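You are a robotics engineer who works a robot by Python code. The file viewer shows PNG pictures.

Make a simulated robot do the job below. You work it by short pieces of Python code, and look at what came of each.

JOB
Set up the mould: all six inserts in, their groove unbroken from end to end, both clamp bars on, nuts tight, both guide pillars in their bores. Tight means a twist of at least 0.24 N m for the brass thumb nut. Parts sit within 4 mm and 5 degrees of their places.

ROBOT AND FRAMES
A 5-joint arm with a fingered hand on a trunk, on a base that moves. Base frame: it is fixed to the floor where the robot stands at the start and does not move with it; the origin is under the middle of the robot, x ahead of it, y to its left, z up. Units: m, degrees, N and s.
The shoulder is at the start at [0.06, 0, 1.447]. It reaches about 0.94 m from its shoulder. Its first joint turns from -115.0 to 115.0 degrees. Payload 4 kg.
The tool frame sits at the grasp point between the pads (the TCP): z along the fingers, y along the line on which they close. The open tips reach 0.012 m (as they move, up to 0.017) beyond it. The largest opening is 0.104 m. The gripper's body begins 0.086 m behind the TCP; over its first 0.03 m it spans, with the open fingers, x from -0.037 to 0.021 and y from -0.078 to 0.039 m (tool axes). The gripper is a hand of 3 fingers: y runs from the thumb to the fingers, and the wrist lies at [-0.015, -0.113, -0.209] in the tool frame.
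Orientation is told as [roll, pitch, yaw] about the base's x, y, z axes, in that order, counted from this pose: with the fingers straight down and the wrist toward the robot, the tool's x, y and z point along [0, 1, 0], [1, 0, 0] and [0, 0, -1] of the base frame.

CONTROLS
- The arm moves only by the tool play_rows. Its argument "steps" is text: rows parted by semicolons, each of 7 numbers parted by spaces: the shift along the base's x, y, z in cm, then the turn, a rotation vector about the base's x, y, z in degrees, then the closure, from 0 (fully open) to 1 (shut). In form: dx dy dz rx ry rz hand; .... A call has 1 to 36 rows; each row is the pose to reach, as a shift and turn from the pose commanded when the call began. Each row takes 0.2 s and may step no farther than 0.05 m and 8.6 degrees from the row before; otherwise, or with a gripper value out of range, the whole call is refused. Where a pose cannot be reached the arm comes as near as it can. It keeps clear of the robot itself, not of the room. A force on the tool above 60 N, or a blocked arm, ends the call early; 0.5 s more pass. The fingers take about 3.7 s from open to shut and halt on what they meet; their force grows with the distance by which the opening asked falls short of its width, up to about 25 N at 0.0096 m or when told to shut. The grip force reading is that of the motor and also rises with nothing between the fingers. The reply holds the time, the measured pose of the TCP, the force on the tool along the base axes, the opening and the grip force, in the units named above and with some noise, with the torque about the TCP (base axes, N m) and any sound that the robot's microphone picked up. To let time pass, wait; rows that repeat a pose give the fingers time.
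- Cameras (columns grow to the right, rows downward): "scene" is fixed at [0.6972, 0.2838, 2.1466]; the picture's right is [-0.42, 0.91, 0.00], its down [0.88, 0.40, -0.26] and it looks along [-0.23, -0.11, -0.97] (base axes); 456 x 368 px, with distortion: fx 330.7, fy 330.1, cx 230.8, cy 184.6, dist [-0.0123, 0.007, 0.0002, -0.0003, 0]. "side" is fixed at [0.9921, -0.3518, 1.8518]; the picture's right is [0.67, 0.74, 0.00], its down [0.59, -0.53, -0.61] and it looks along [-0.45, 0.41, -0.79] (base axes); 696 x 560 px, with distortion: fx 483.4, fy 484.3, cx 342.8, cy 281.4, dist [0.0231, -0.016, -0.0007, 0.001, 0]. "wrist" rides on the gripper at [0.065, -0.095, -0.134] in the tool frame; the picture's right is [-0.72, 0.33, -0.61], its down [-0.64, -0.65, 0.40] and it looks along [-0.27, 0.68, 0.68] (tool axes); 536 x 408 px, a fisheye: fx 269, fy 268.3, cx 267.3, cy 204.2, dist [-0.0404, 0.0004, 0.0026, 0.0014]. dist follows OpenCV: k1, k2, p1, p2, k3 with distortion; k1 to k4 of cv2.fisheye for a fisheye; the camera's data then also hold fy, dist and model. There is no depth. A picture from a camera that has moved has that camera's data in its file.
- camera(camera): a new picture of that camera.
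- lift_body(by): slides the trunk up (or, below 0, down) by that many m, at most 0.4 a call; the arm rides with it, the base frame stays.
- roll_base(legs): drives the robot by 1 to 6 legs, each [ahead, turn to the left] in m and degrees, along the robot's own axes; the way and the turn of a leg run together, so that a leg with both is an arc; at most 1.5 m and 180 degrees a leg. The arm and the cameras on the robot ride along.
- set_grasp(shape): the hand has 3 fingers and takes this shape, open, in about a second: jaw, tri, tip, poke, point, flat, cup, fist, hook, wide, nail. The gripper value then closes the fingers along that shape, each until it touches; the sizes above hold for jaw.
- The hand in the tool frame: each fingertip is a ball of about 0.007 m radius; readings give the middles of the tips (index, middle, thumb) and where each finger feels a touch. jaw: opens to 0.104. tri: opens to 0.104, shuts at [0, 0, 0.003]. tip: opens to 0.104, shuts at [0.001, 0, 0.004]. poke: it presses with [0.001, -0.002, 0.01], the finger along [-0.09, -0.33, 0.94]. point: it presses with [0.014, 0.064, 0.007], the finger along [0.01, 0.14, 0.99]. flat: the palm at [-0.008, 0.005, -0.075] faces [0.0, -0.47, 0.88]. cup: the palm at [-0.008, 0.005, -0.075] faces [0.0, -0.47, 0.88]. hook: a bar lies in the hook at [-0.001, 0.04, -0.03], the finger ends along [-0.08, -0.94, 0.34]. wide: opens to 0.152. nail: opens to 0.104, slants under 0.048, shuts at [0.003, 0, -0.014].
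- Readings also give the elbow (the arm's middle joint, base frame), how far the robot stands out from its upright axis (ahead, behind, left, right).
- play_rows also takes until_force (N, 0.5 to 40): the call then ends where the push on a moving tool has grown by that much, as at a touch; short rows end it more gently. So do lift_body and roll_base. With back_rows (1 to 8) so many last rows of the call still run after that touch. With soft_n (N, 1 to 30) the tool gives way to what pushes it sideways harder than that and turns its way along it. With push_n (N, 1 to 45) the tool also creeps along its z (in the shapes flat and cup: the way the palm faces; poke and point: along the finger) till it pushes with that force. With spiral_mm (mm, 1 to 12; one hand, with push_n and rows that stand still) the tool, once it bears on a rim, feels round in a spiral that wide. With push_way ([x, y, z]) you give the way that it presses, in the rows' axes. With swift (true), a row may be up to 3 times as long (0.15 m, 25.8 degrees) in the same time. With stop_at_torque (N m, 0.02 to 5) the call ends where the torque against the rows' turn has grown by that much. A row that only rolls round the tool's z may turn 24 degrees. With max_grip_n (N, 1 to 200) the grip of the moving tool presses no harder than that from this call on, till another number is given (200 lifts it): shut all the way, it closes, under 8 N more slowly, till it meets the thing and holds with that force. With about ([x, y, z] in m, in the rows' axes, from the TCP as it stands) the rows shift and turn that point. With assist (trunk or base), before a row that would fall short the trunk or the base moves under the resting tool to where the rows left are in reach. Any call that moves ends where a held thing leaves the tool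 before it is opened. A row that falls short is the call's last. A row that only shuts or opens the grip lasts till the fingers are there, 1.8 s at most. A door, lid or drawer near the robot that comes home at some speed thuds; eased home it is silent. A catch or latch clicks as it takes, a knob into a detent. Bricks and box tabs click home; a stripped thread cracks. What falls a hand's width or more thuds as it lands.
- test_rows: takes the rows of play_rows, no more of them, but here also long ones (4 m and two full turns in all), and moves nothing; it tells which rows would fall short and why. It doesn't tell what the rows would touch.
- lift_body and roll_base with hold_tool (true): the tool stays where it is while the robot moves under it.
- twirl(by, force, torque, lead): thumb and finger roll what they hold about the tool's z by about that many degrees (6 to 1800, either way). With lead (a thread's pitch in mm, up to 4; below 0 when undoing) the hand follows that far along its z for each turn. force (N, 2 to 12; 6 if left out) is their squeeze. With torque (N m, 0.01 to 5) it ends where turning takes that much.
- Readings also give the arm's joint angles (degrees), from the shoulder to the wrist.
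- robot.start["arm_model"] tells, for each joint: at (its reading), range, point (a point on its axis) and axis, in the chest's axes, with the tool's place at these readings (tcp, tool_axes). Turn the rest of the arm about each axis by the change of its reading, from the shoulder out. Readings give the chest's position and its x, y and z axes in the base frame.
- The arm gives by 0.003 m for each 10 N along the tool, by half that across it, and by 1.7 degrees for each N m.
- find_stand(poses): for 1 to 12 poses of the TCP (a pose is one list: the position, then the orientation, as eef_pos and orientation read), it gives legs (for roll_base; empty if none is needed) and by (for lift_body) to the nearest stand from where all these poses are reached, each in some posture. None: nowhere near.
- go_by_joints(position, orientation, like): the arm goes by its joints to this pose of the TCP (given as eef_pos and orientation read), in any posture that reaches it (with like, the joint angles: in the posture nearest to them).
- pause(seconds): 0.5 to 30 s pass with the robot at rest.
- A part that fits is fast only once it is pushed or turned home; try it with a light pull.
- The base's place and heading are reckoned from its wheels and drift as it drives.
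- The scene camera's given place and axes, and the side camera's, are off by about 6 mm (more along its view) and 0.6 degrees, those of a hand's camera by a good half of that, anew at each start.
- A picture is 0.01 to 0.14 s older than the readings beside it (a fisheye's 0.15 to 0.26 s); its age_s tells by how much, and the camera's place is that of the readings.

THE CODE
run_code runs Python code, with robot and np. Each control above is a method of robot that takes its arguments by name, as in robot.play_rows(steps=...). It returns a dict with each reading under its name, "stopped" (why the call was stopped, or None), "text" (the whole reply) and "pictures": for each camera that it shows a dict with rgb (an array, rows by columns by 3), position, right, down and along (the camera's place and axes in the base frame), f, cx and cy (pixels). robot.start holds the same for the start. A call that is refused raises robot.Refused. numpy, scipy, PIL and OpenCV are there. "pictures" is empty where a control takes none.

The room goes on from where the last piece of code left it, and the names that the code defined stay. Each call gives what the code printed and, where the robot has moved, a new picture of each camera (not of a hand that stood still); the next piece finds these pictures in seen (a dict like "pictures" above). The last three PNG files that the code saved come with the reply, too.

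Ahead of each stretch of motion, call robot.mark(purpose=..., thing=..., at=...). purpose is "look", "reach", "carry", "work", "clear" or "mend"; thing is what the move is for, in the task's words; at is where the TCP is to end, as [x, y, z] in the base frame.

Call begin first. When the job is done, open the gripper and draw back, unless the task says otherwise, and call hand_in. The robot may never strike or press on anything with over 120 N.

Request:
begin()

```text
The code runs in /workdir/runs/start0.
time: 0.0
eef_pos: [0.3335, 0.0184, 1.0198]
orientation: [0.3, 0.1, 0.1]
force: [-0.6, 0.2, 0.1]
ft_torque: [-0.01, -0.02, 0.01]
gripper_width: 0.1036
grasp_force: 0.0
shape: jaw
fingertips: [[0.0058, 0.0578, 0.0035], [-0.011, 0.0587, 0.0039], [0.0, -0.0593, 0.002]]
joint angles: [-0.7, 67.1, 0.0, 146.7, 0.0, -70.8, 0.6]
elbow: [0.3894, 0.0053, 1.5403]
trunk travel left (down, up): [-0.96, 0.03]
robot x, y, heading: [0.0001, 0.0011, 0.1]
stands out: [0.457, 0.286, 0.326, 0.326]
chest position: [-0.0002, -0.0005, 1.4466]
chest axes: [[1.0, 0.0, 0.0], [0.0, 1.0, -0.0001], [0.0, 0.0001, 1.0]]
at 0 s; pictures: scene, wrist, side
```

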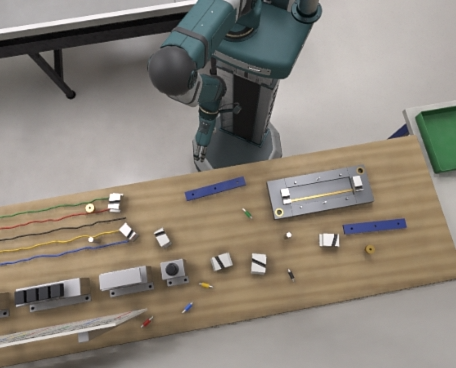

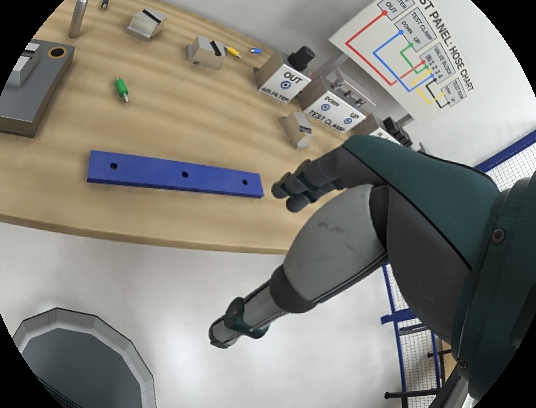

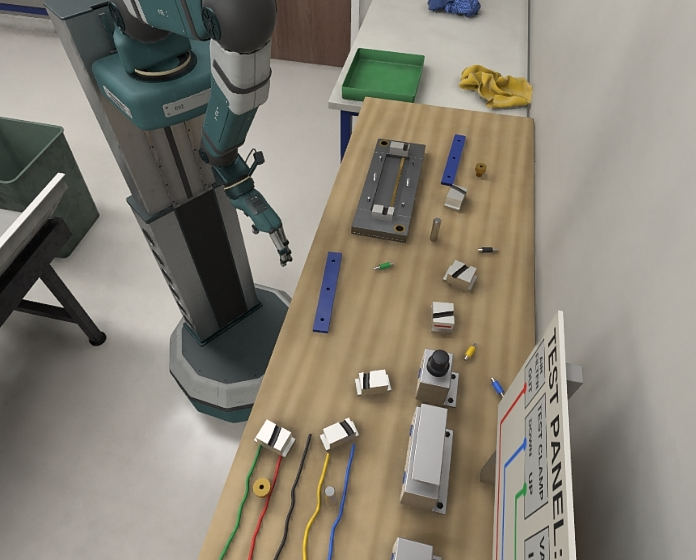

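```python
import cv2, json
from PIL import Image
print(robot.start.keys())
print(robot.start['arm_model'])
P=robot.start['pictures']
for k,v in P.items():
    print(k,{a:b for a,b in v.items() if a!='rgb'})
def crop(p,box,s,name):
    im=Image.fromarray(p['rgb']).crop(box); im=im.resize((int(im.width*s),int(im.height*s)),Image.BICUBIC); im.save(name)
crop(P['side'],(330,110,530,300),5,'a.png')
crop(P['side'],(230,240,520,520),4,'b.png')
crop(P['scene'],(240,150,430,290),6,'c.png')
```

```text
dict_keys(['stopped', 'text', 'time', 'eef_pos', 'orientation', 'force', 'ft_torque', 'gripper_width', 'grasp_force', 'shape', 'fingertips', 'joint angles', 'elbow', 'trunk travel left (down, up)', 'robot x, y, heading', 'stands out', 'chest position', 'chest axes', 'pictures', 'arm_model'])
{'at': [-0.7, 67.11, 0.0, 146.68, 0.0, -70.79, 0.58], 'range': [[-112.0, 112.0], [-18.0, 155.0], [0.0, 0.0], [2.0, 147.0], [0.0, 0.0], [-115.0, 115.0], [-172.0, 172.0]], 'point': [[0.06, -0.0001, -0.0999], [0.0599, -0.0001, 0.0001], [0.1537, 0.001, 0.0397], [0.3871, 0.0039, 0.0976], [0.3551, 0.0035, -0.0175], [0.221, 0.0019, -0.2179], [0.2631, 0.0024, -0.2738]], 'axis': [[0.0, 0.0001, -1.0], [-0.0122, 0.9999, 0.0001], [0.0, 0.0, 0.0], [-0.0122, 0.9999, 0.0001], [0.0, 0.0, 0.0], [-0.0122, 0.9999, 0.0001], [0.6018, 0.0074, -0.7986]], 'slides': [False, False, False, False, False, False, False], 'tcp': [0.3344, 0.0187, -0.427], 'tool_axes': [[-0.0041, 1.0, 0.0062], [1.0, 0.0041, 0.0], [0.0, 0.0062, -1.0]]}
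scene {'position': array([0.6972, 0.2838, 2.1466]), 'right': array([-0.4187,  0.9081,  0.    ]), 'down': array([ 0.8781,  0.4048, -0.2551]), 'along': array([-0.2316, -0.1068, -0.9669]), 'f': 330.7, 'cx': 230.8, 'cy': 184.6, 'fy': 330.1, 'dist': array([-0.0123,  0.007 ,  0.0002, -0.0003,  0.    ]), 'model': 'radial', 'age_s': 0.072}
wrist {'position': array([0.2383, 0.0837, 1.1538]), 'right': array([ 0.3302, -0.7217,  0.6084]), 'down': array([-0.6505, -0.641 , -0.4073]), 'along': array([ 0.6839, -0.2613, -0.6811]), 'f': 269.0, 'cx': 267.3, 'cy': 204.2, 'fy': 268.3, 'dist': array([-0.0404,  0.0004,  0.0026,  0.0014]), 'model': 'fisheye', 'age_s': 0.184}
side {'position': array([ 0.9921, -0.3518,  1.8518]), 'right': array([0.6672, 0.7449, 0.    ]), 'down': array([ 0.5911, -0.5293, -0.6086]), 'along': array([-0.4534,  0.4061, -0.7934]), 'f': 483.4, 'cx': 342.8, 'cy': 281.4, 'fy': 484.3, 'dist': array([ 0.0231, -0.016 , -0.0007,  0.001 ,  0.    ]), 'model': 'radial', 'age_s': 0.123}
at 0 s; pictures: a.png, b.png, c.png
```

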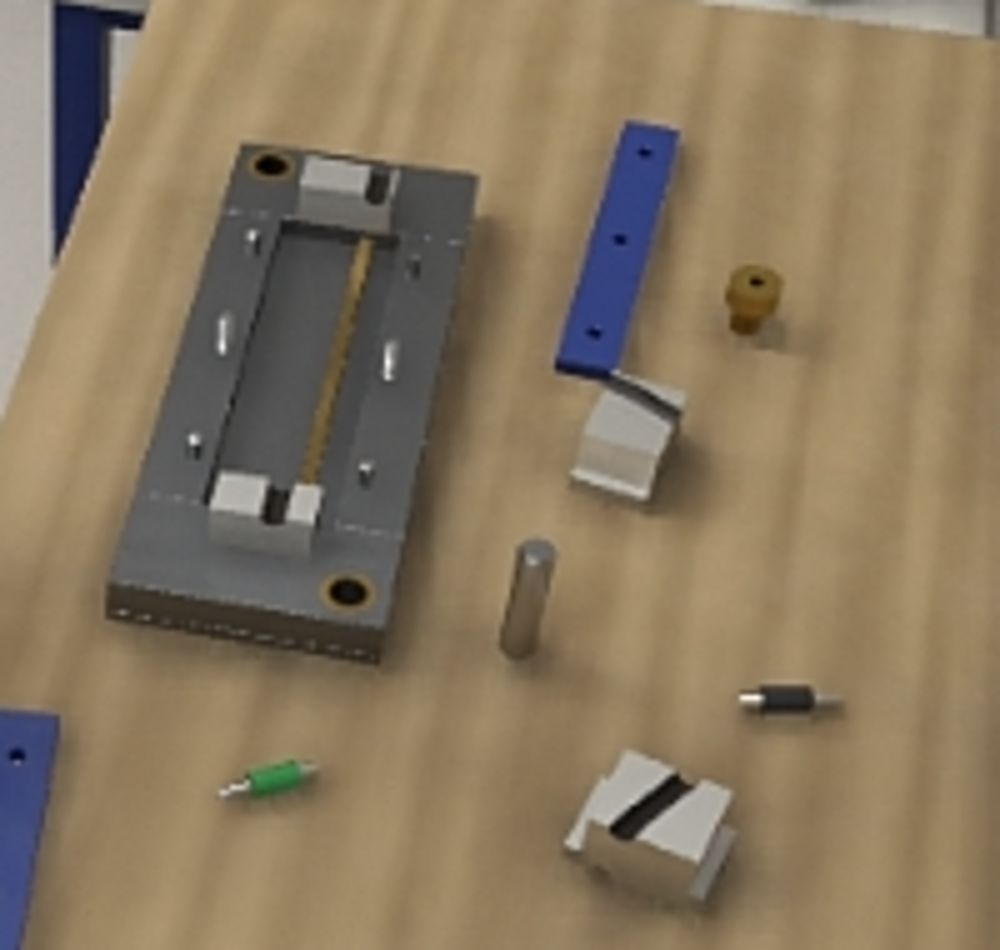

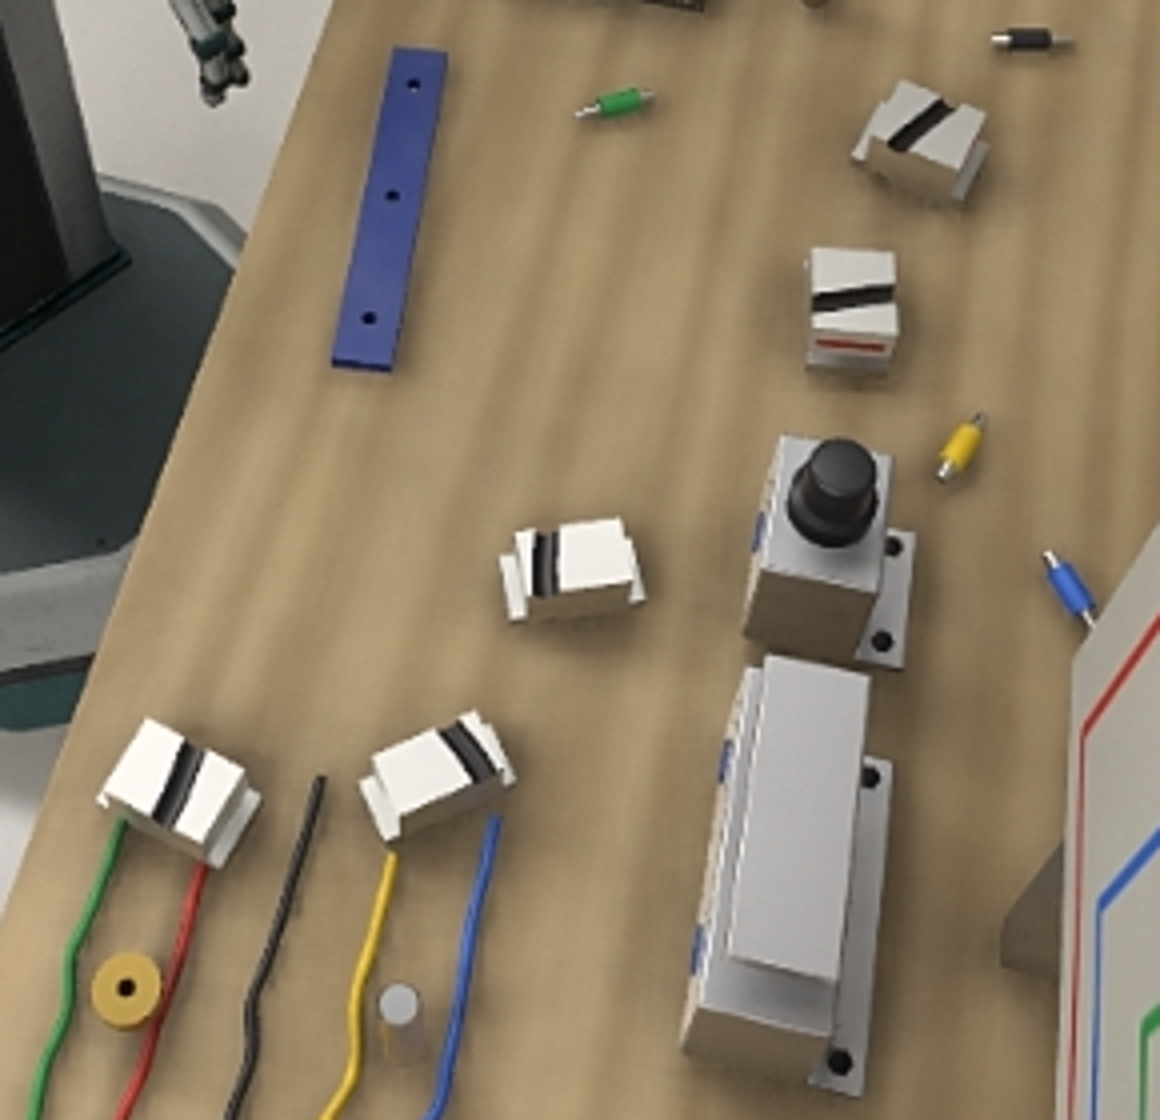

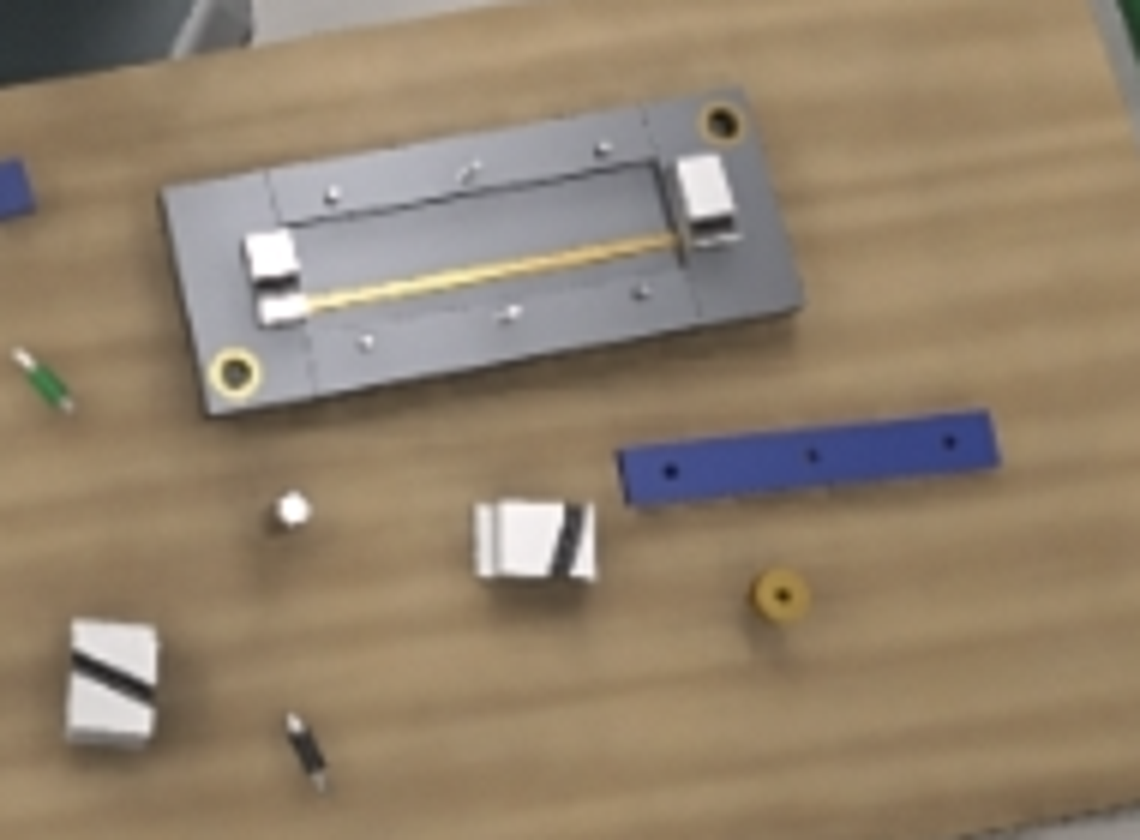

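```python
def avg(cam,n=8):
    ims=[];
    for i in range(n):
        r=robot.camera(camera=cam); p=r['pictures'][cam]; ims.append(p['rgb'].astype(np.float32))
    q=dict(p); q['rgbf']=np.mean(ims,0); q['rgb']=np.clip(q['rgbf']+.5,0,255).astype(np.uint8); q['t']=r.get('time'); return q
S0=avg('side',12); C0=avg('scene',12); W0=avg('wrist',6)
print(W0['t'])
def crop(p,box,s,name,grid=0):
    im=cv2.resize(p['rgb'][box[1]:box[3],box[0]:box[2]],None,fx=s,fy=s,interpolation=cv2.INTER_CUBIC)
    if grid:
        for x in range((box[0]//grid+1)*grid,box[2],grid):
            X=int((x-box[0]+.5)*s); cv2.line(im,(X,0),(X,8),(255,0,0),1); cv2.putText(im,str(x),(X-12,20),0,.4,(255,0,0),1)
        for y in range((box[1]//grid+1)*grid,box[3],grid):
            Y=int((y-box[1]+.5)*s); cv2.line(im,(0,Y),(8,Y),(255,0,0),1); cv2.putText(im,str(y),(10,Y+4),0,.4,(255,0,0),1)
    Image.fromarray(im).save(name)
crop(S0,(240,355,400,515),7,'a.png')
crop(C0,(70,170,290,300),6,'b.png')
crop(W0,(0,0,340,210),4,'c.png')
```

```text
None
at 0 s; pictures: a.png, b.png, c.png
```

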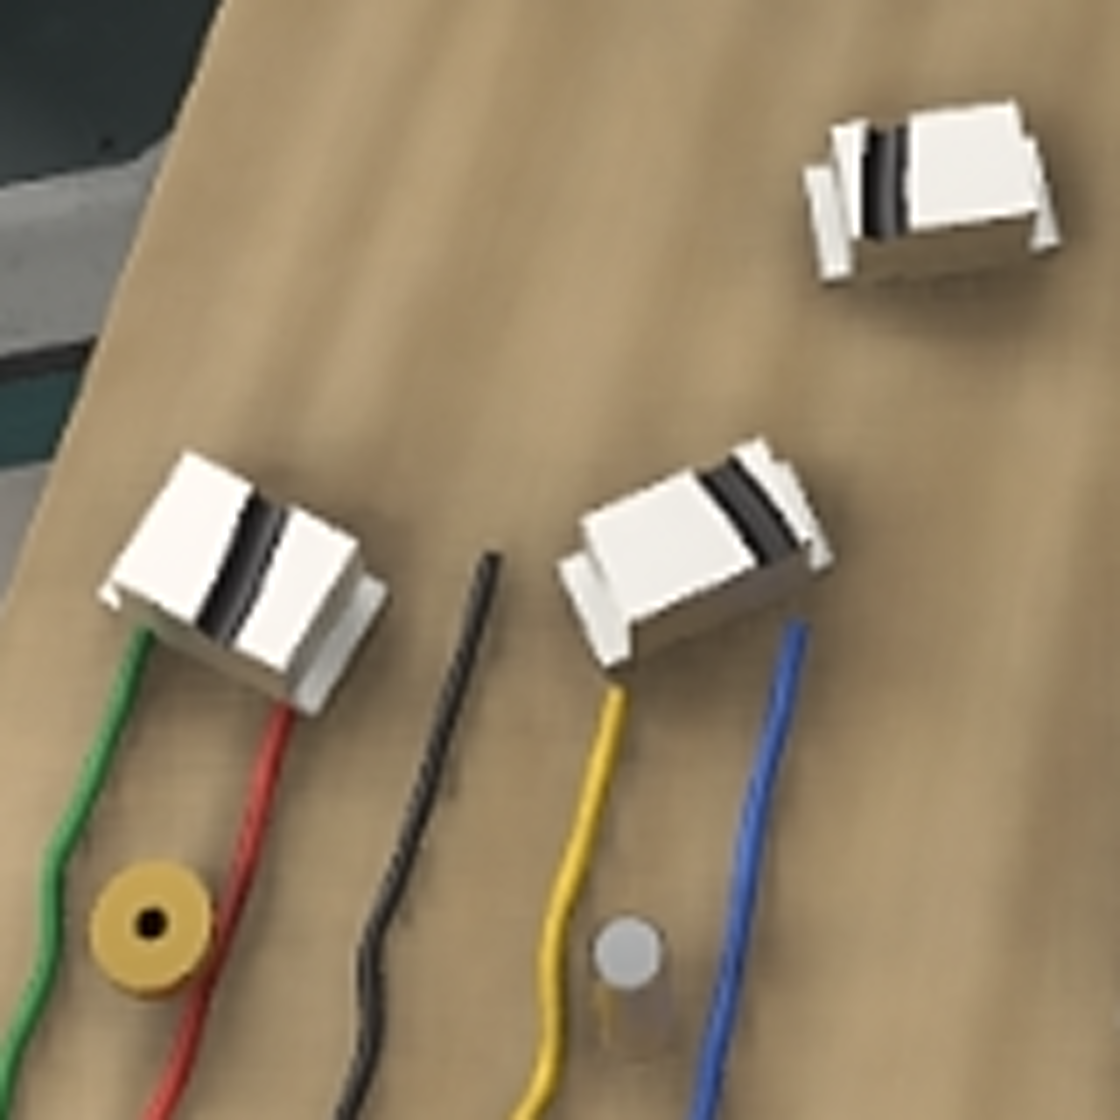

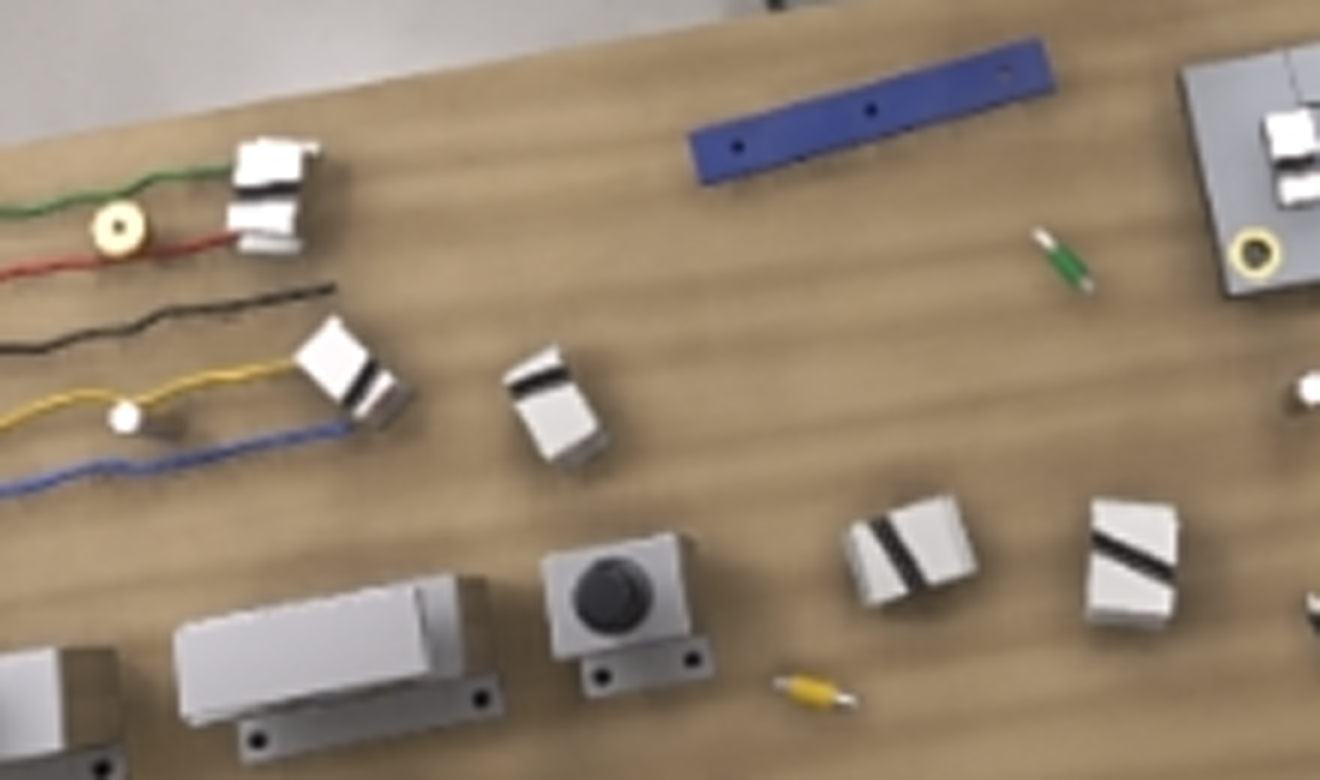

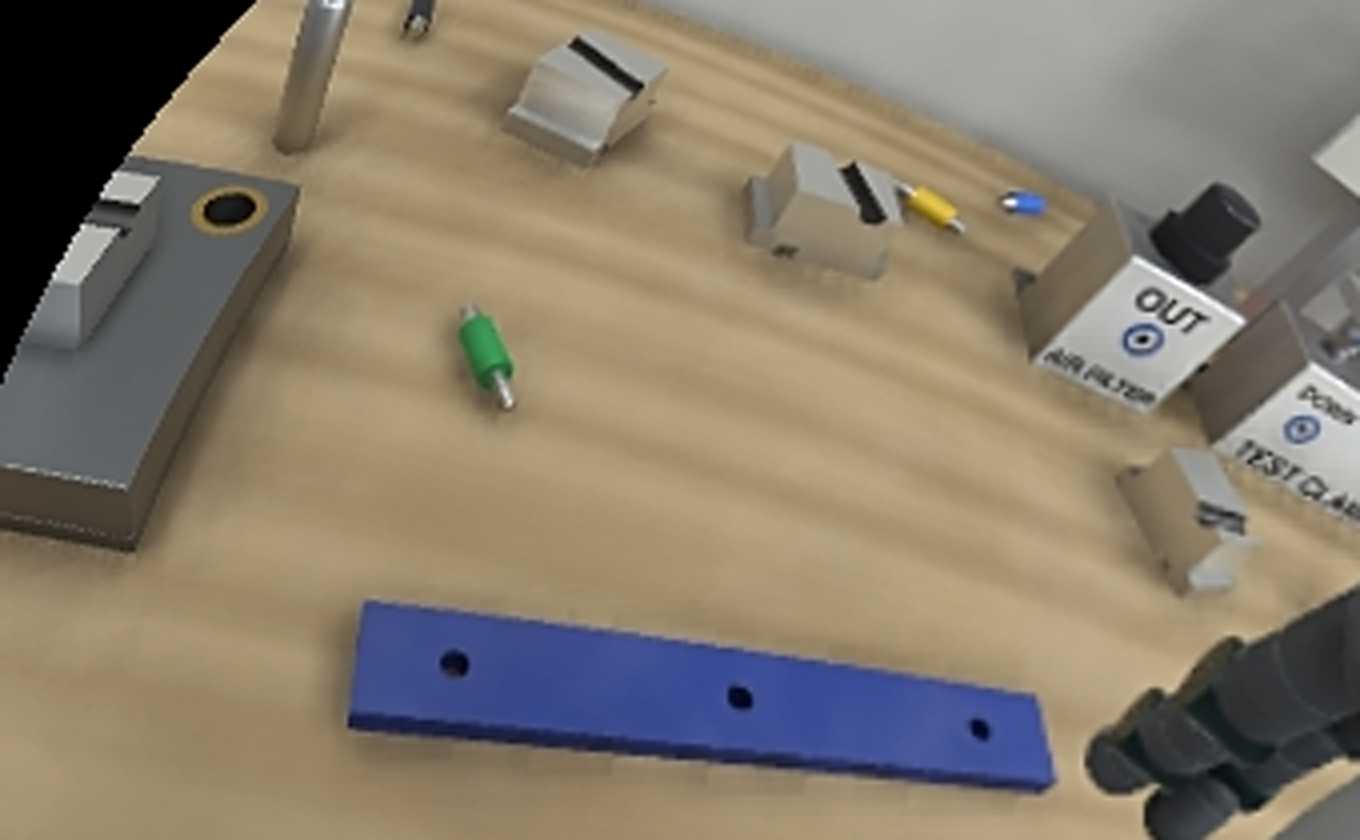

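```python
from scipy.spatial.transform import Rotation as Rot
from scipy.optimize import least_squares
def camR(p):
    R=np.array([p['right'],p['down'],p['along']],float).T
    u,s,vt=np.linalg.svd(R); return u@vt
def proj(p,X):
    X=np.atleast_2d(np.array(X,float)); Xc=(X-p['position'])@camR(p); d=p['dist']
    if p['model']=='fisheye':
        r=np.hypot(Xc[:,0],Xc[:,1])+1e-12; th=np.arctan2(r,Xc[:,2]); td=th*(1+d[0]*th**2+d[1]*th**4+d[2]*th**6+d[3]*th**8)
        x=td*Xc[:,0]/r; y=td*Xc[:,1]/r
    else:
        a=Xc[:,0]/Xc[:,2]; b=Xc[:,1]/Xc[:,2]; r2=a*a+b*b; k=1+d[0]*r2+d[1]*r2**2+d[4]*r2**3
        x=a*k+2*d[2]*a*b+d[3]*(r2+2*a*a); y=b*k+d[2]*(r2+2*b*b)+2*d[3]*a*b
    return np.c_[p['f']*x+p['cx'],p['fy']*y+p['cy']]
def ray(p,uv):
    uv=np.atleast_2d(np.array(uv,float)); K=np.array([[p['f'],0,p['cx']],[0,p['fy'],p['cy']],[0,0,1]]); d=np.array(p['dist'],float)
    if p['model']=='fisheye':
        x=(uv[:,0]-p['cx'])/p['f']; y=(uv[:,1]-p['cy'])/p['fy']; td=np.hypot(x,y)+1e-12; th=td.copy()
        for i in range(20): th=td/(1+d[0]*th**2+d[1]*th**4+d[2]*th**6+d[3]*th**8)
        v=np.c_[np.sin(th)*x/td,np.sin(th)*y/td,np.cos(th)]
    else:
        n=cv2.undistortPoints(uv.reshape(-1,1,2),K,d).reshape(-1,2); v=np.c_[n,np.ones(len(n))]; v/=np.linalg.norm(v,axis=1)[:,None]
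    return v@camR(p).T
def onz(p,uv,z):
    v=ray(p,uv); t=(z-p['position'][2])/v[:,2]; return p['position']+v*t[:,None]
def tri(obs):
    A=np.zeros((3,3)); b=np.zeros(3)
    for p,uv in obs:
        v=ray(p,uv)[0]; M=np.eye(3)-np.outer(v,v); A+=M; b+=M@p['position']
    X=np.linalg.solve(A,b); return X,[np.round(proj(p,X)[0]-uv,2) for p,uv in obs]
np.set_printoptions(precision=4,suppress=True,linewidth=160)
def px(box,s,x,y): return np.array([box[0]+(x+.5)/s-.5,box[1]+(y+.5)/s-.5])
crop(S0,(345,125,500,255),8,'a.png')
crop(C0,(260,155,415,265),8,'b.png')
crop(S0,(300,240,500,350),7,'c.png')
```

```text
at 0 s; pictures: a.png, b.png, c.png
```

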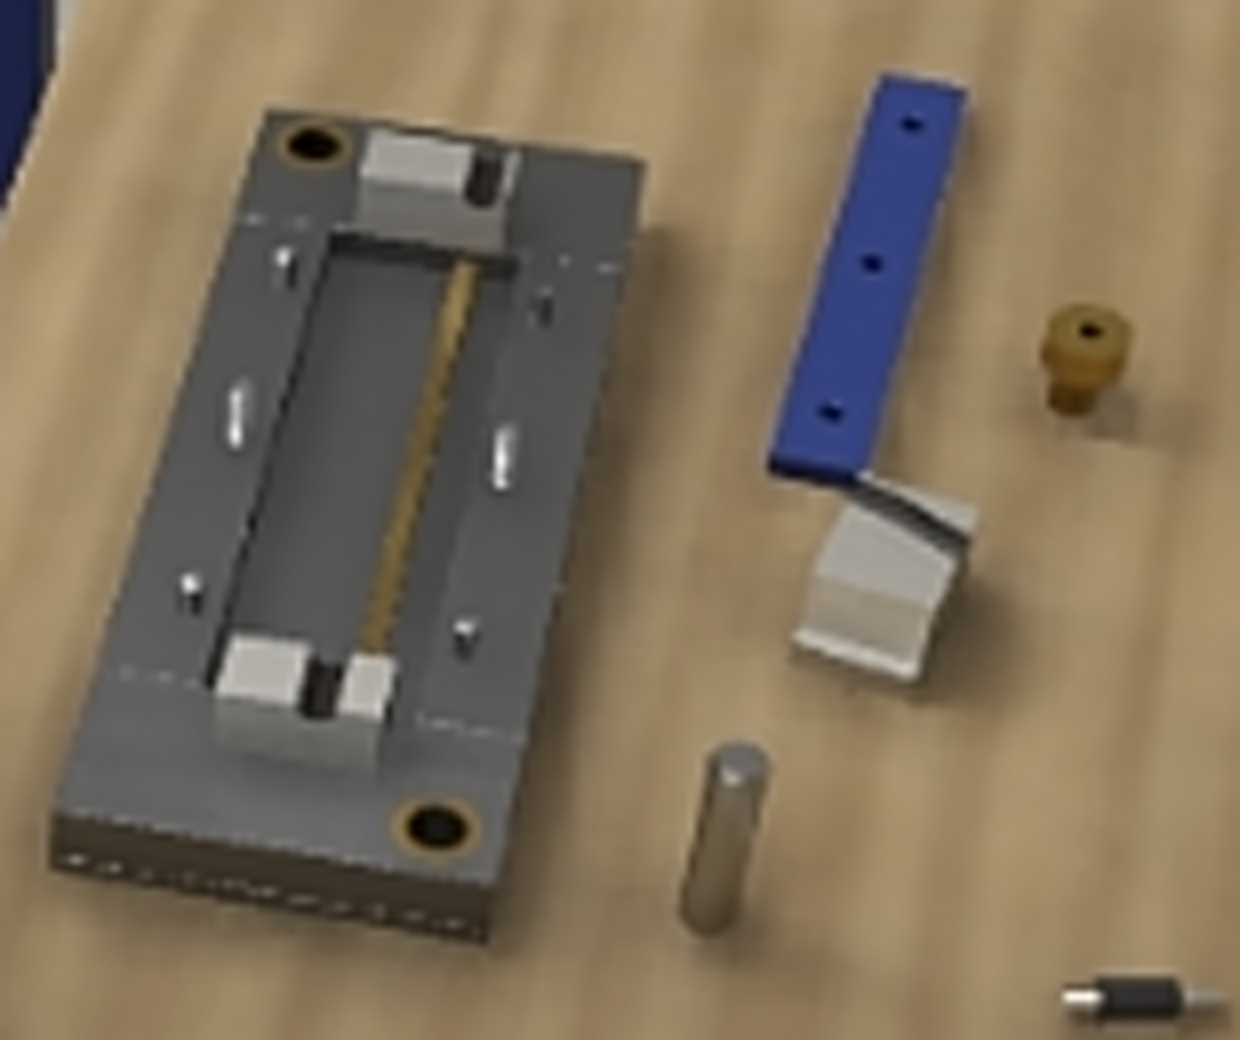

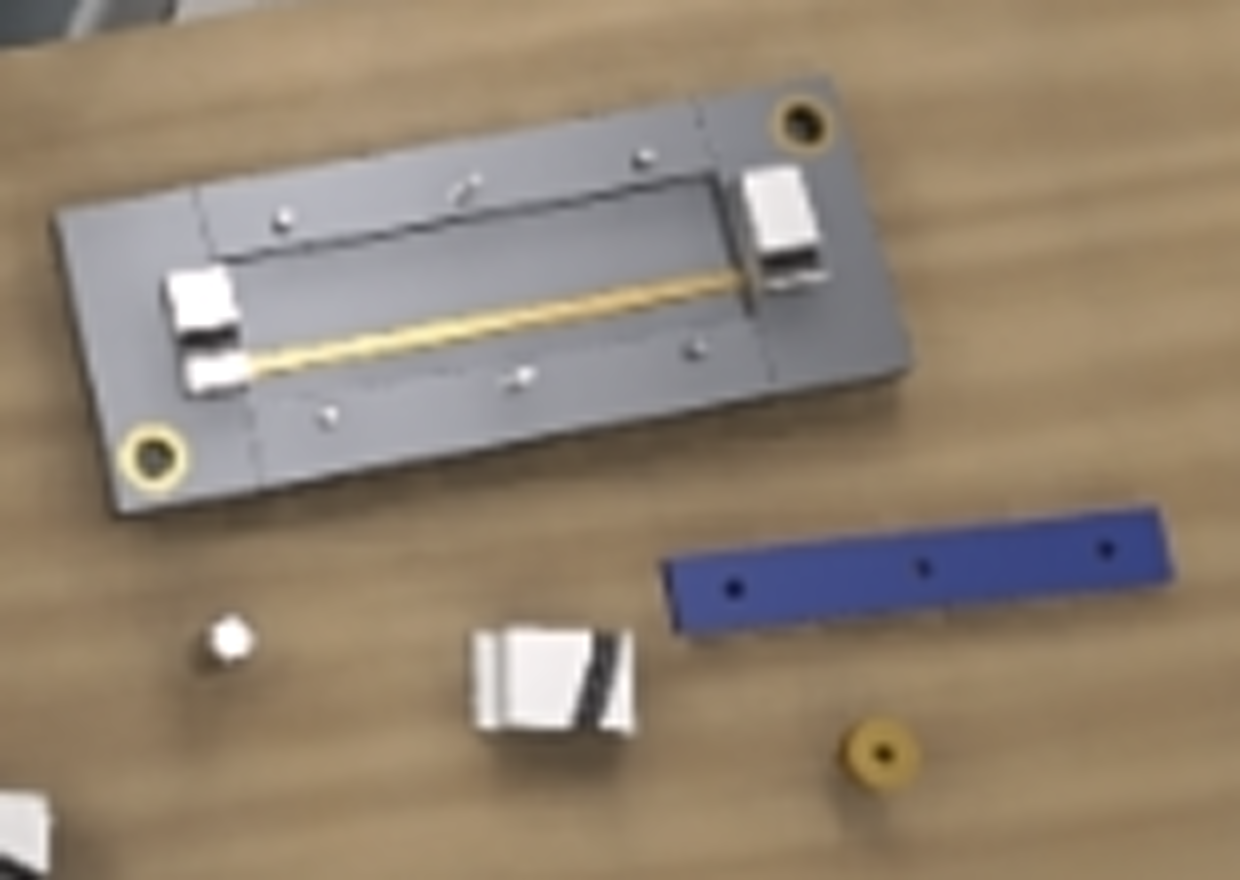

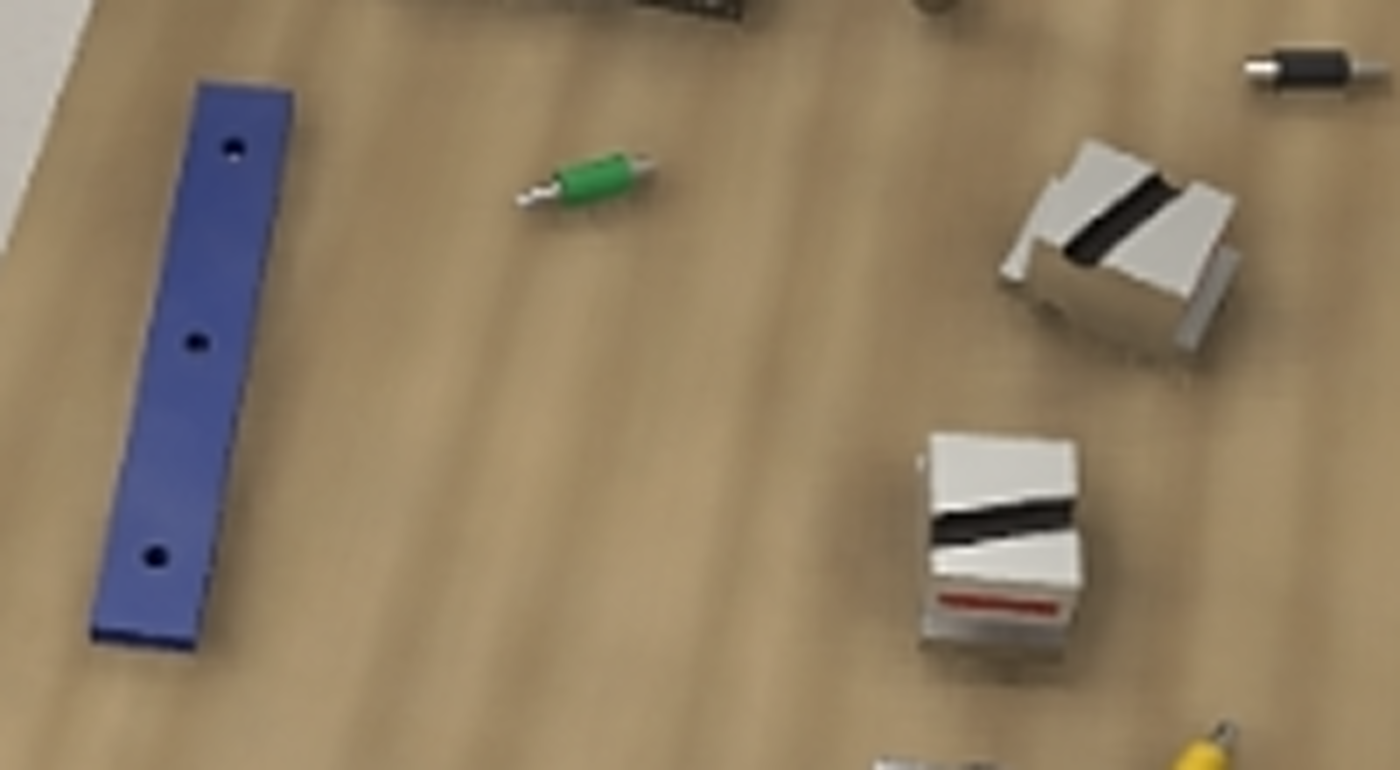

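```python
sa=lambda x,y:px((345,125),8,x,y); cb=lambda x,y:px((260,155),8,x,y); sc=lambda x,y:px((300,240),7,x,y)
sd=lambda x,y:px((240,355),7,x,y); ce=lambda x,y:px((70,170),6,x,y); wf=lambda x,y:px((0,0),4,x,y)
OBS={
'bore1':{'S':sa(436,827),'C':cb(154,458),'W0':wf(229,210)},
'bore2':{'S':sa(313,145),'C':cb(802,124)},
'm1':{'S':sa(53,812),'C':cb(54,212),'W0':wf(126,487)},
'm2':{'S':sa(497,885),'C':cb(118,513),'W0':wf(298,186)},
'm3':{'S':sa(646,160),'C':cb(912,366)},
'm4':{'S':sa(267,108),'C':cb(826,75)},
'b2a':{'S':sa(830,411),'C':cb(734,588)},
'b2b':{'S':sa(872,263),'C':cb(922,568)},
'b2c':{'S':sa(911,123),'C':cb(1106,549)},
'b1a':{'S':sc(155,556),'C':ce(738,147),'W0':wf(980,729)},
'b1b':{'S':sc(196,342),'C':ce(871,109),'W0':wf(740,697)},
'b1c':{'S':sc(234,148),'C':ce(1004,72),'W0':wf(454,664)},
'n2':{'S':sa(1090,330),'C':cb(884,753)},
'n1':{'S':sd(151,923),'C':ce(119,227)},
'p2':{'S':sa(740,763),'C':cb(232,637)},
'p1':{'S':sd(628,951),'C':ce(125,416)},
'grn':{'S':sc(595,179),'C':ce(1067,266),'W0':wf(486,349)},
'B1':{'S':sc(1091,139),'C':ce(1179,504),'W0':wf(541,60)},
'B2':{'S':sc(1236,196),'C':ce(1171,617),'W0':wf(594,28)},
'B3':{'S':sc(1187,297),'C':ce(1087,609),'W0':wf(667,68)},
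'B4':{'S':sc(1036,236),'C':ce(1093,498)},
'C1':{'S':sc(930,433),'C':ce(926,500),'W0':wf(800,190)},
'C2':{'S':sc(1075,441),'W0':wf(796,143)},
'C3':{'S':sc(1082,584),'C':ce(868,606)},
'C4':{'S':sc(931,573),'C':ce(847,527),'W0':wf(902,230)},
}
del OBS['C1']['C']
CAM0={'S':S0,'C':C0,'W0':W0}
for k,o in OBS.items():
    print(k,*tri([(CAM0[c],uv) for c,uv in o.items()]))
```

```text
bore1 [0.4254 0.3556 0.919 ] [array([-0.17, -0.03]), array([-0.37,  0.28]), array([-0.95, -0.26])]
bore2 [0.1412 0.5795 0.9211] [array([-0.2 , -0.09]), array([0.02, 0.17])]
m1 [0.3349 0.2663 0.9196] [array([-0.15, -0.4 ]), array([-0.23,  0.36]), array([-0.49,  0.52])]
m2 [0.4558 0.3519 0.9183] [array([-0.47, -0.1 ]), array([0.04, 0.32]), array([-0.01, -0.08])]
m3 [0.2346 0.6661 0.9228] [array([-0.37, -0.14]), array([0.03, 0.32])]
m4 [0.1129 0.5819 0.9216] [array([-0.26, -0.11]), array([0.02, 0.23])]
b2a [0.3633 0.6306 0.9004] [array([-0.27, -0.09]), array([0.02, 0.22])]
b2b [0.317  0.7088 0.8996] [array([-0.32, -0.1 ]), array([0.03, 0.27])]
b2c [0.2723 0.7846 0.9017] [array([-0.26, -0.09]), array([0.03, 0.23])]
b1a [0.4962 0.0278 0.8983] [array([ 0.61, -0.8 ]), array([-0.07,  0.38]), array([0.73, 1.92])]
b1b [0.4378 0.0954 0.8997] [array([ 0.29, -0.83]), array([-0.03,  0.45]), array([0.77, 1.94])]
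b1c [0.3798 0.1629 0.9004] [array([ 0.01, -0.87]), array([-0.21,  0.52]), array([0.12, 1.61])]
n2 [0.4125 0.712  0.9233] [array([-0.42, -0.12]), array([0.04, 0.35])]
n1 [ 0.7086 -0.3013  0.9135] [array([-0.51, -0.21]), array([0.02, 0.26])]
p2 [0.4944 0.4176 0.9594] [array([-0.54, -0.19]), array([0.03, 0.41])]
p1 [ 0.806  -0.2188  0.9555] [array([-0.72, -0.31]), array([-0.01,  0.38])]
grn [0.4778 0.2517 0.8971] [array([-0.12, -0.36]), array([-0.18,  0.25]), array([-0.24,  0.31])]
B1 [0.5941 0.3734 0.9286] [array([-2.43, -1.04]), array([-0.75,  2.  ]), array([-1.3 , -0.34])]
B2 [0.6502 0.3939 0.9267] [array([-0.22,  0.06]), array([-0.4 ,  0.19]), array([-0.67, -0.39])]
B3 [0.666  0.3486 0.9238] [array([-0.26, -0.08]), array([0.13, 0.17]), array([0.2 , 0.08])]
B4 [0.6098 0.3271 0.9257] [array([-2.23, -0.78]), array([0.03, 1.59])]
C1 [0.6463 0.2402 0.9254] [array([ 0.26, -0.32]), array([0.18, 0.46])]
C2 [0.6811 0.2713 0.9257] [array([-0.23,  0.31]), array([-0.15, -0.4 ])]
C3 [0.7192 0.2289 0.9281] [array([-0.27, -0.09]), array([-0.  ,  0.18])]
C4 [0.6826 0.1986 0.9239] [array([-0.25, -0.14]), array([0.33, 0.24]), array([0.57, 0.35])]
at 0 s; pictures: none, as the robot has not moved
```

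```python
for k in ('B1','B4'): OBS[k].pop('C',None)
OBS.pop('B4')
def adj(p,d):
    q=dict(p); R=Rot.from_rotvec(d[3:6]).as_matrix()@camR(p); q['position']=p['position']+d[:3]; q['right'],q['down'],q['along']=R.T; return q
names=list(OBS); cams=list(CAM0)
X0=np.array([tri([(CAM0[c],uv) for c,uv in OBS[k].items()])[0] for k in names])
groups=[['bore1','bore2','m1','m2','m3','m4'],['b1a','b1b','b1c','b2a','b2b','b2c'],['p1','p2'],['B1','B2','B3','C1','C2','C3','C4']]
def res(x):
    cs={c:adj(CAM0[c],x[6*i:6*i+6]) for i,c in enumerate(cams)}; X=dict(zip(names,x[18:].reshape(-1,3))); r=[]
    for k in names:
        for c,uv in OBS[k].items(): r+=list((proj(cs[c],X[k])[0]-uv)/0.3)
    for i,c in enumerate(cams):
        s=.55 if c[0]=='W' else 1
        r+=list(x[6*i:6*i+3]/(.005*s))+list(x[6*i+3:6*i+6]/np.radians(.45*s))
    for g in groups:
        z=np.array([X[k][2] for k in g]); r+=list((z-z.mean())/.0002)
    return np.array(r)
sol=least_squares(res,np.r_[np.zeros(18),X0.ravel()],x_scale=.001)
print(sol.cost); print(sol.x[:18].reshape(3,6))
CAM={c:adj(CAM0[c],sol.x[6*i:6*i+6]) for i,c in enumerate(cams)}; PT=dict(zip(names,sol.x[18:].reshape(-1,3)))
for k in names: print(k,PT[k])
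S,C,W=CAM['S'],CAM['C'],CAM['W0']
def rect(p,c,z,half,res=0.00025,ang=0):
    # image: right = direction ang, up = ang+90
    hx,hy=(half,half) if np.isscalar(half) else half
    a=np.arange(-hx,hx+1e-9,res); b=np.arange(hy,-hy-1e-9,-res); A,B=np.meshgrid(a,b); t=np.radians(ang)
    X=np.c_[c[0]+A.ravel()*np.cos(t)-B.ravel()*np.sin(t),c[1]+A.ravel()*np.sin(t)+B.ravel()*np.cos(t),np.full(A.size,z)]
    uv=proj(p,X).astype(np.float32).reshape(*A.shape,2)
    return cv2.remap(p['rgb'],uv[...,0],uv[...,1],cv2.INTER_CUBIC)
zt=PT['C1'][2]
I0={'A':onz(S,sa(897,540),zt)[0],'B':onz(S,sc(1137,217),zt)[0],'C':onz(S,sc(1004,508),zt)[0],'D':onz(S,sd(936,168),zt)[0],'E':onz(S,sd(695,531),zt)[0],'F':onz(S,sd(236,562),zt)[0]}
print(I0)
Image.fromarray(np.vstack([np.hstack([rect(S,I0[k],zt,.05) for k in ks]) for ks in ('ABC','DEF')])).save('a.png')
Image.fromarray(np.vstack([np.hstack([rect(C,I0[k],zt,.05) for k in ks]) for ks in ('ABC','DEF')])).save('b.png')
Image.fromarray(rect(C,(0.4,0.25),PT['b1a'][2]-.008,(1.0,.7),res=.0014,ang=125)).save('c.png')
```

```text
27.94377274850569
[[ 0.0008  0.0043  0.0005 -0.004  -0.0018 -0.0023]
 [ 0.0032  0.0015 -0.001  -0.0002 -0.0025 -0.0026]
 [-0.0012 -0.0017  0.0001  0.0004 -0.0041 -0.0012]]
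bore1 [0.4301 0.3581 0.915 ]
bore2 [0.1457 0.5831 0.915 ]
m1 [0.3381 0.2688 0.9149]
m2 [0.4603 0.3546 0.9149]
m3 [0.2388 0.6708 0.915 ]
m4 [0.1172 0.5859 0.915 ]
b2a [0.3692 0.6327 0.8963]
b2b [0.3235 0.7104 0.8963]
b2c [0.2781 0.7877 0.8963]
b1a [0.5007 0.0275 0.8963]
b1b [0.4424 0.0959 0.8963]
b1c [0.3839 0.1641 0.8963]
n2 [0.4183 0.7146 0.9184]
n1 [ 0.7126 -0.2997  0.9148]
p2 [0.5001 0.4192 0.9568]
p1 [ 0.8102 -0.2173  0.9568]
grn [0.4827 0.2531 0.8939]
B1 [0.6048 0.3769 0.9245]
B2 [0.6561 0.3949 0.9246]
B3 [0.671  0.349  0.9243]
C1 [0.651  0.2403 0.9245]
C2 [0.6861 0.2713 0.9246]
C3 [0.7238 0.2307 0.9245]
C4 [0.6875 0.1987 0.9244]
{'A': array([0.4476, 0.5691, 0.9245]), 'B': array([0.6379, 0.3622, 0.9245]), 'C': array([0.6872, 0.235 , 0.9245]), 'D': array([0.6993, 0.0003, 0.9245]), 'E': array([ 0.7332, -0.1264,  0.9245]), 'F': array([ 0.6545, -0.2267,  0.9245])}
at 0 s; pictures: a.png, b.png, c.png
```

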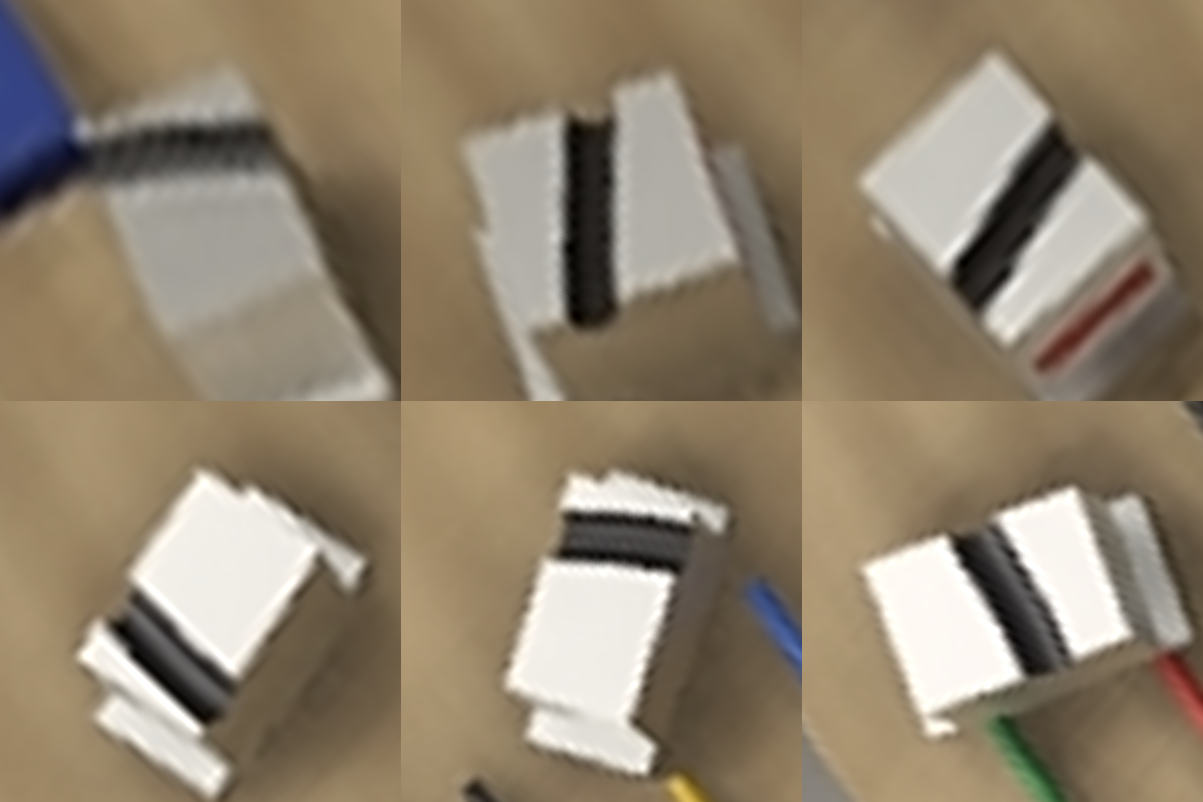

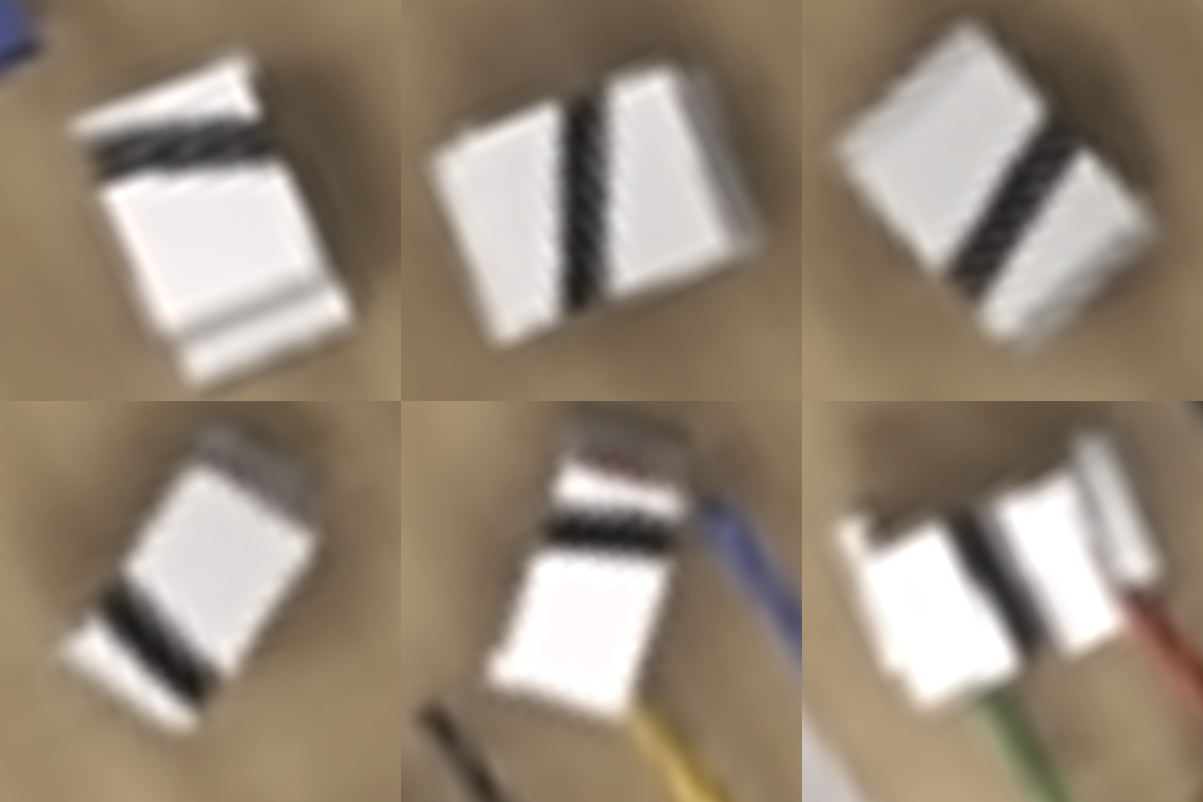

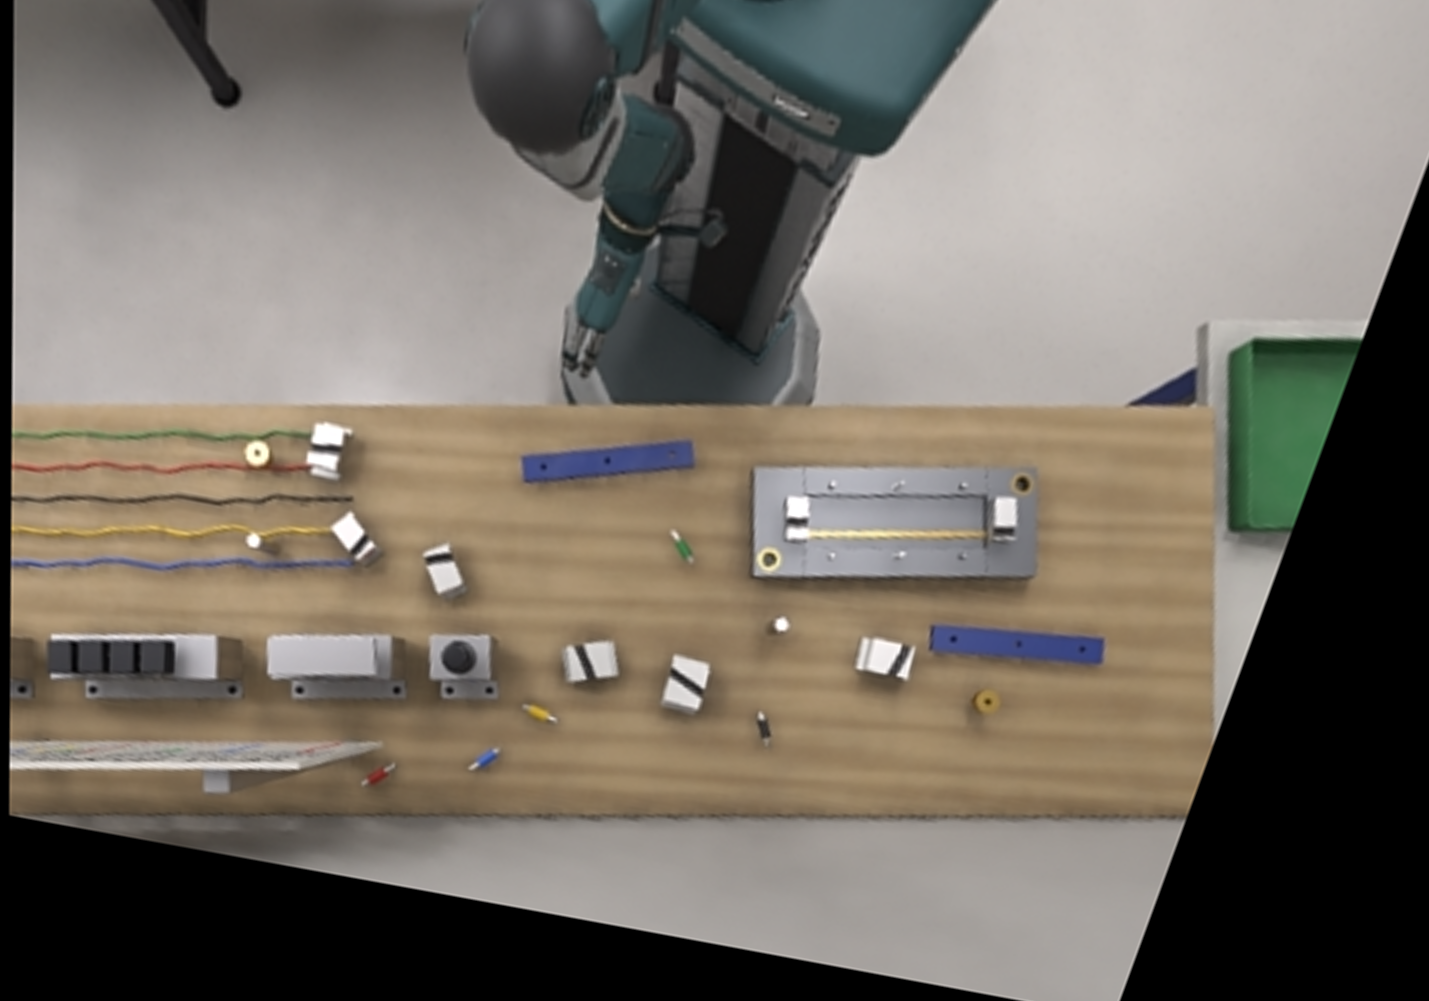

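```python
crop(S0,(0,0,420,430),3,'a.png',grid=20)
crop(W0,(0,0,536,408),2.5,'b.png',grid=50)
Image.fromarray(np.vstack([rect(C,(0.0,0.0),0,(1.5,.7),res=.0025,ang=125),rect(S,(0.0,0.0),0,(1.5,.7),res=.0025,ang=125)])).save('c.png')
```

```text
at 0 s; pictures: a.png, b.png, c.png
```

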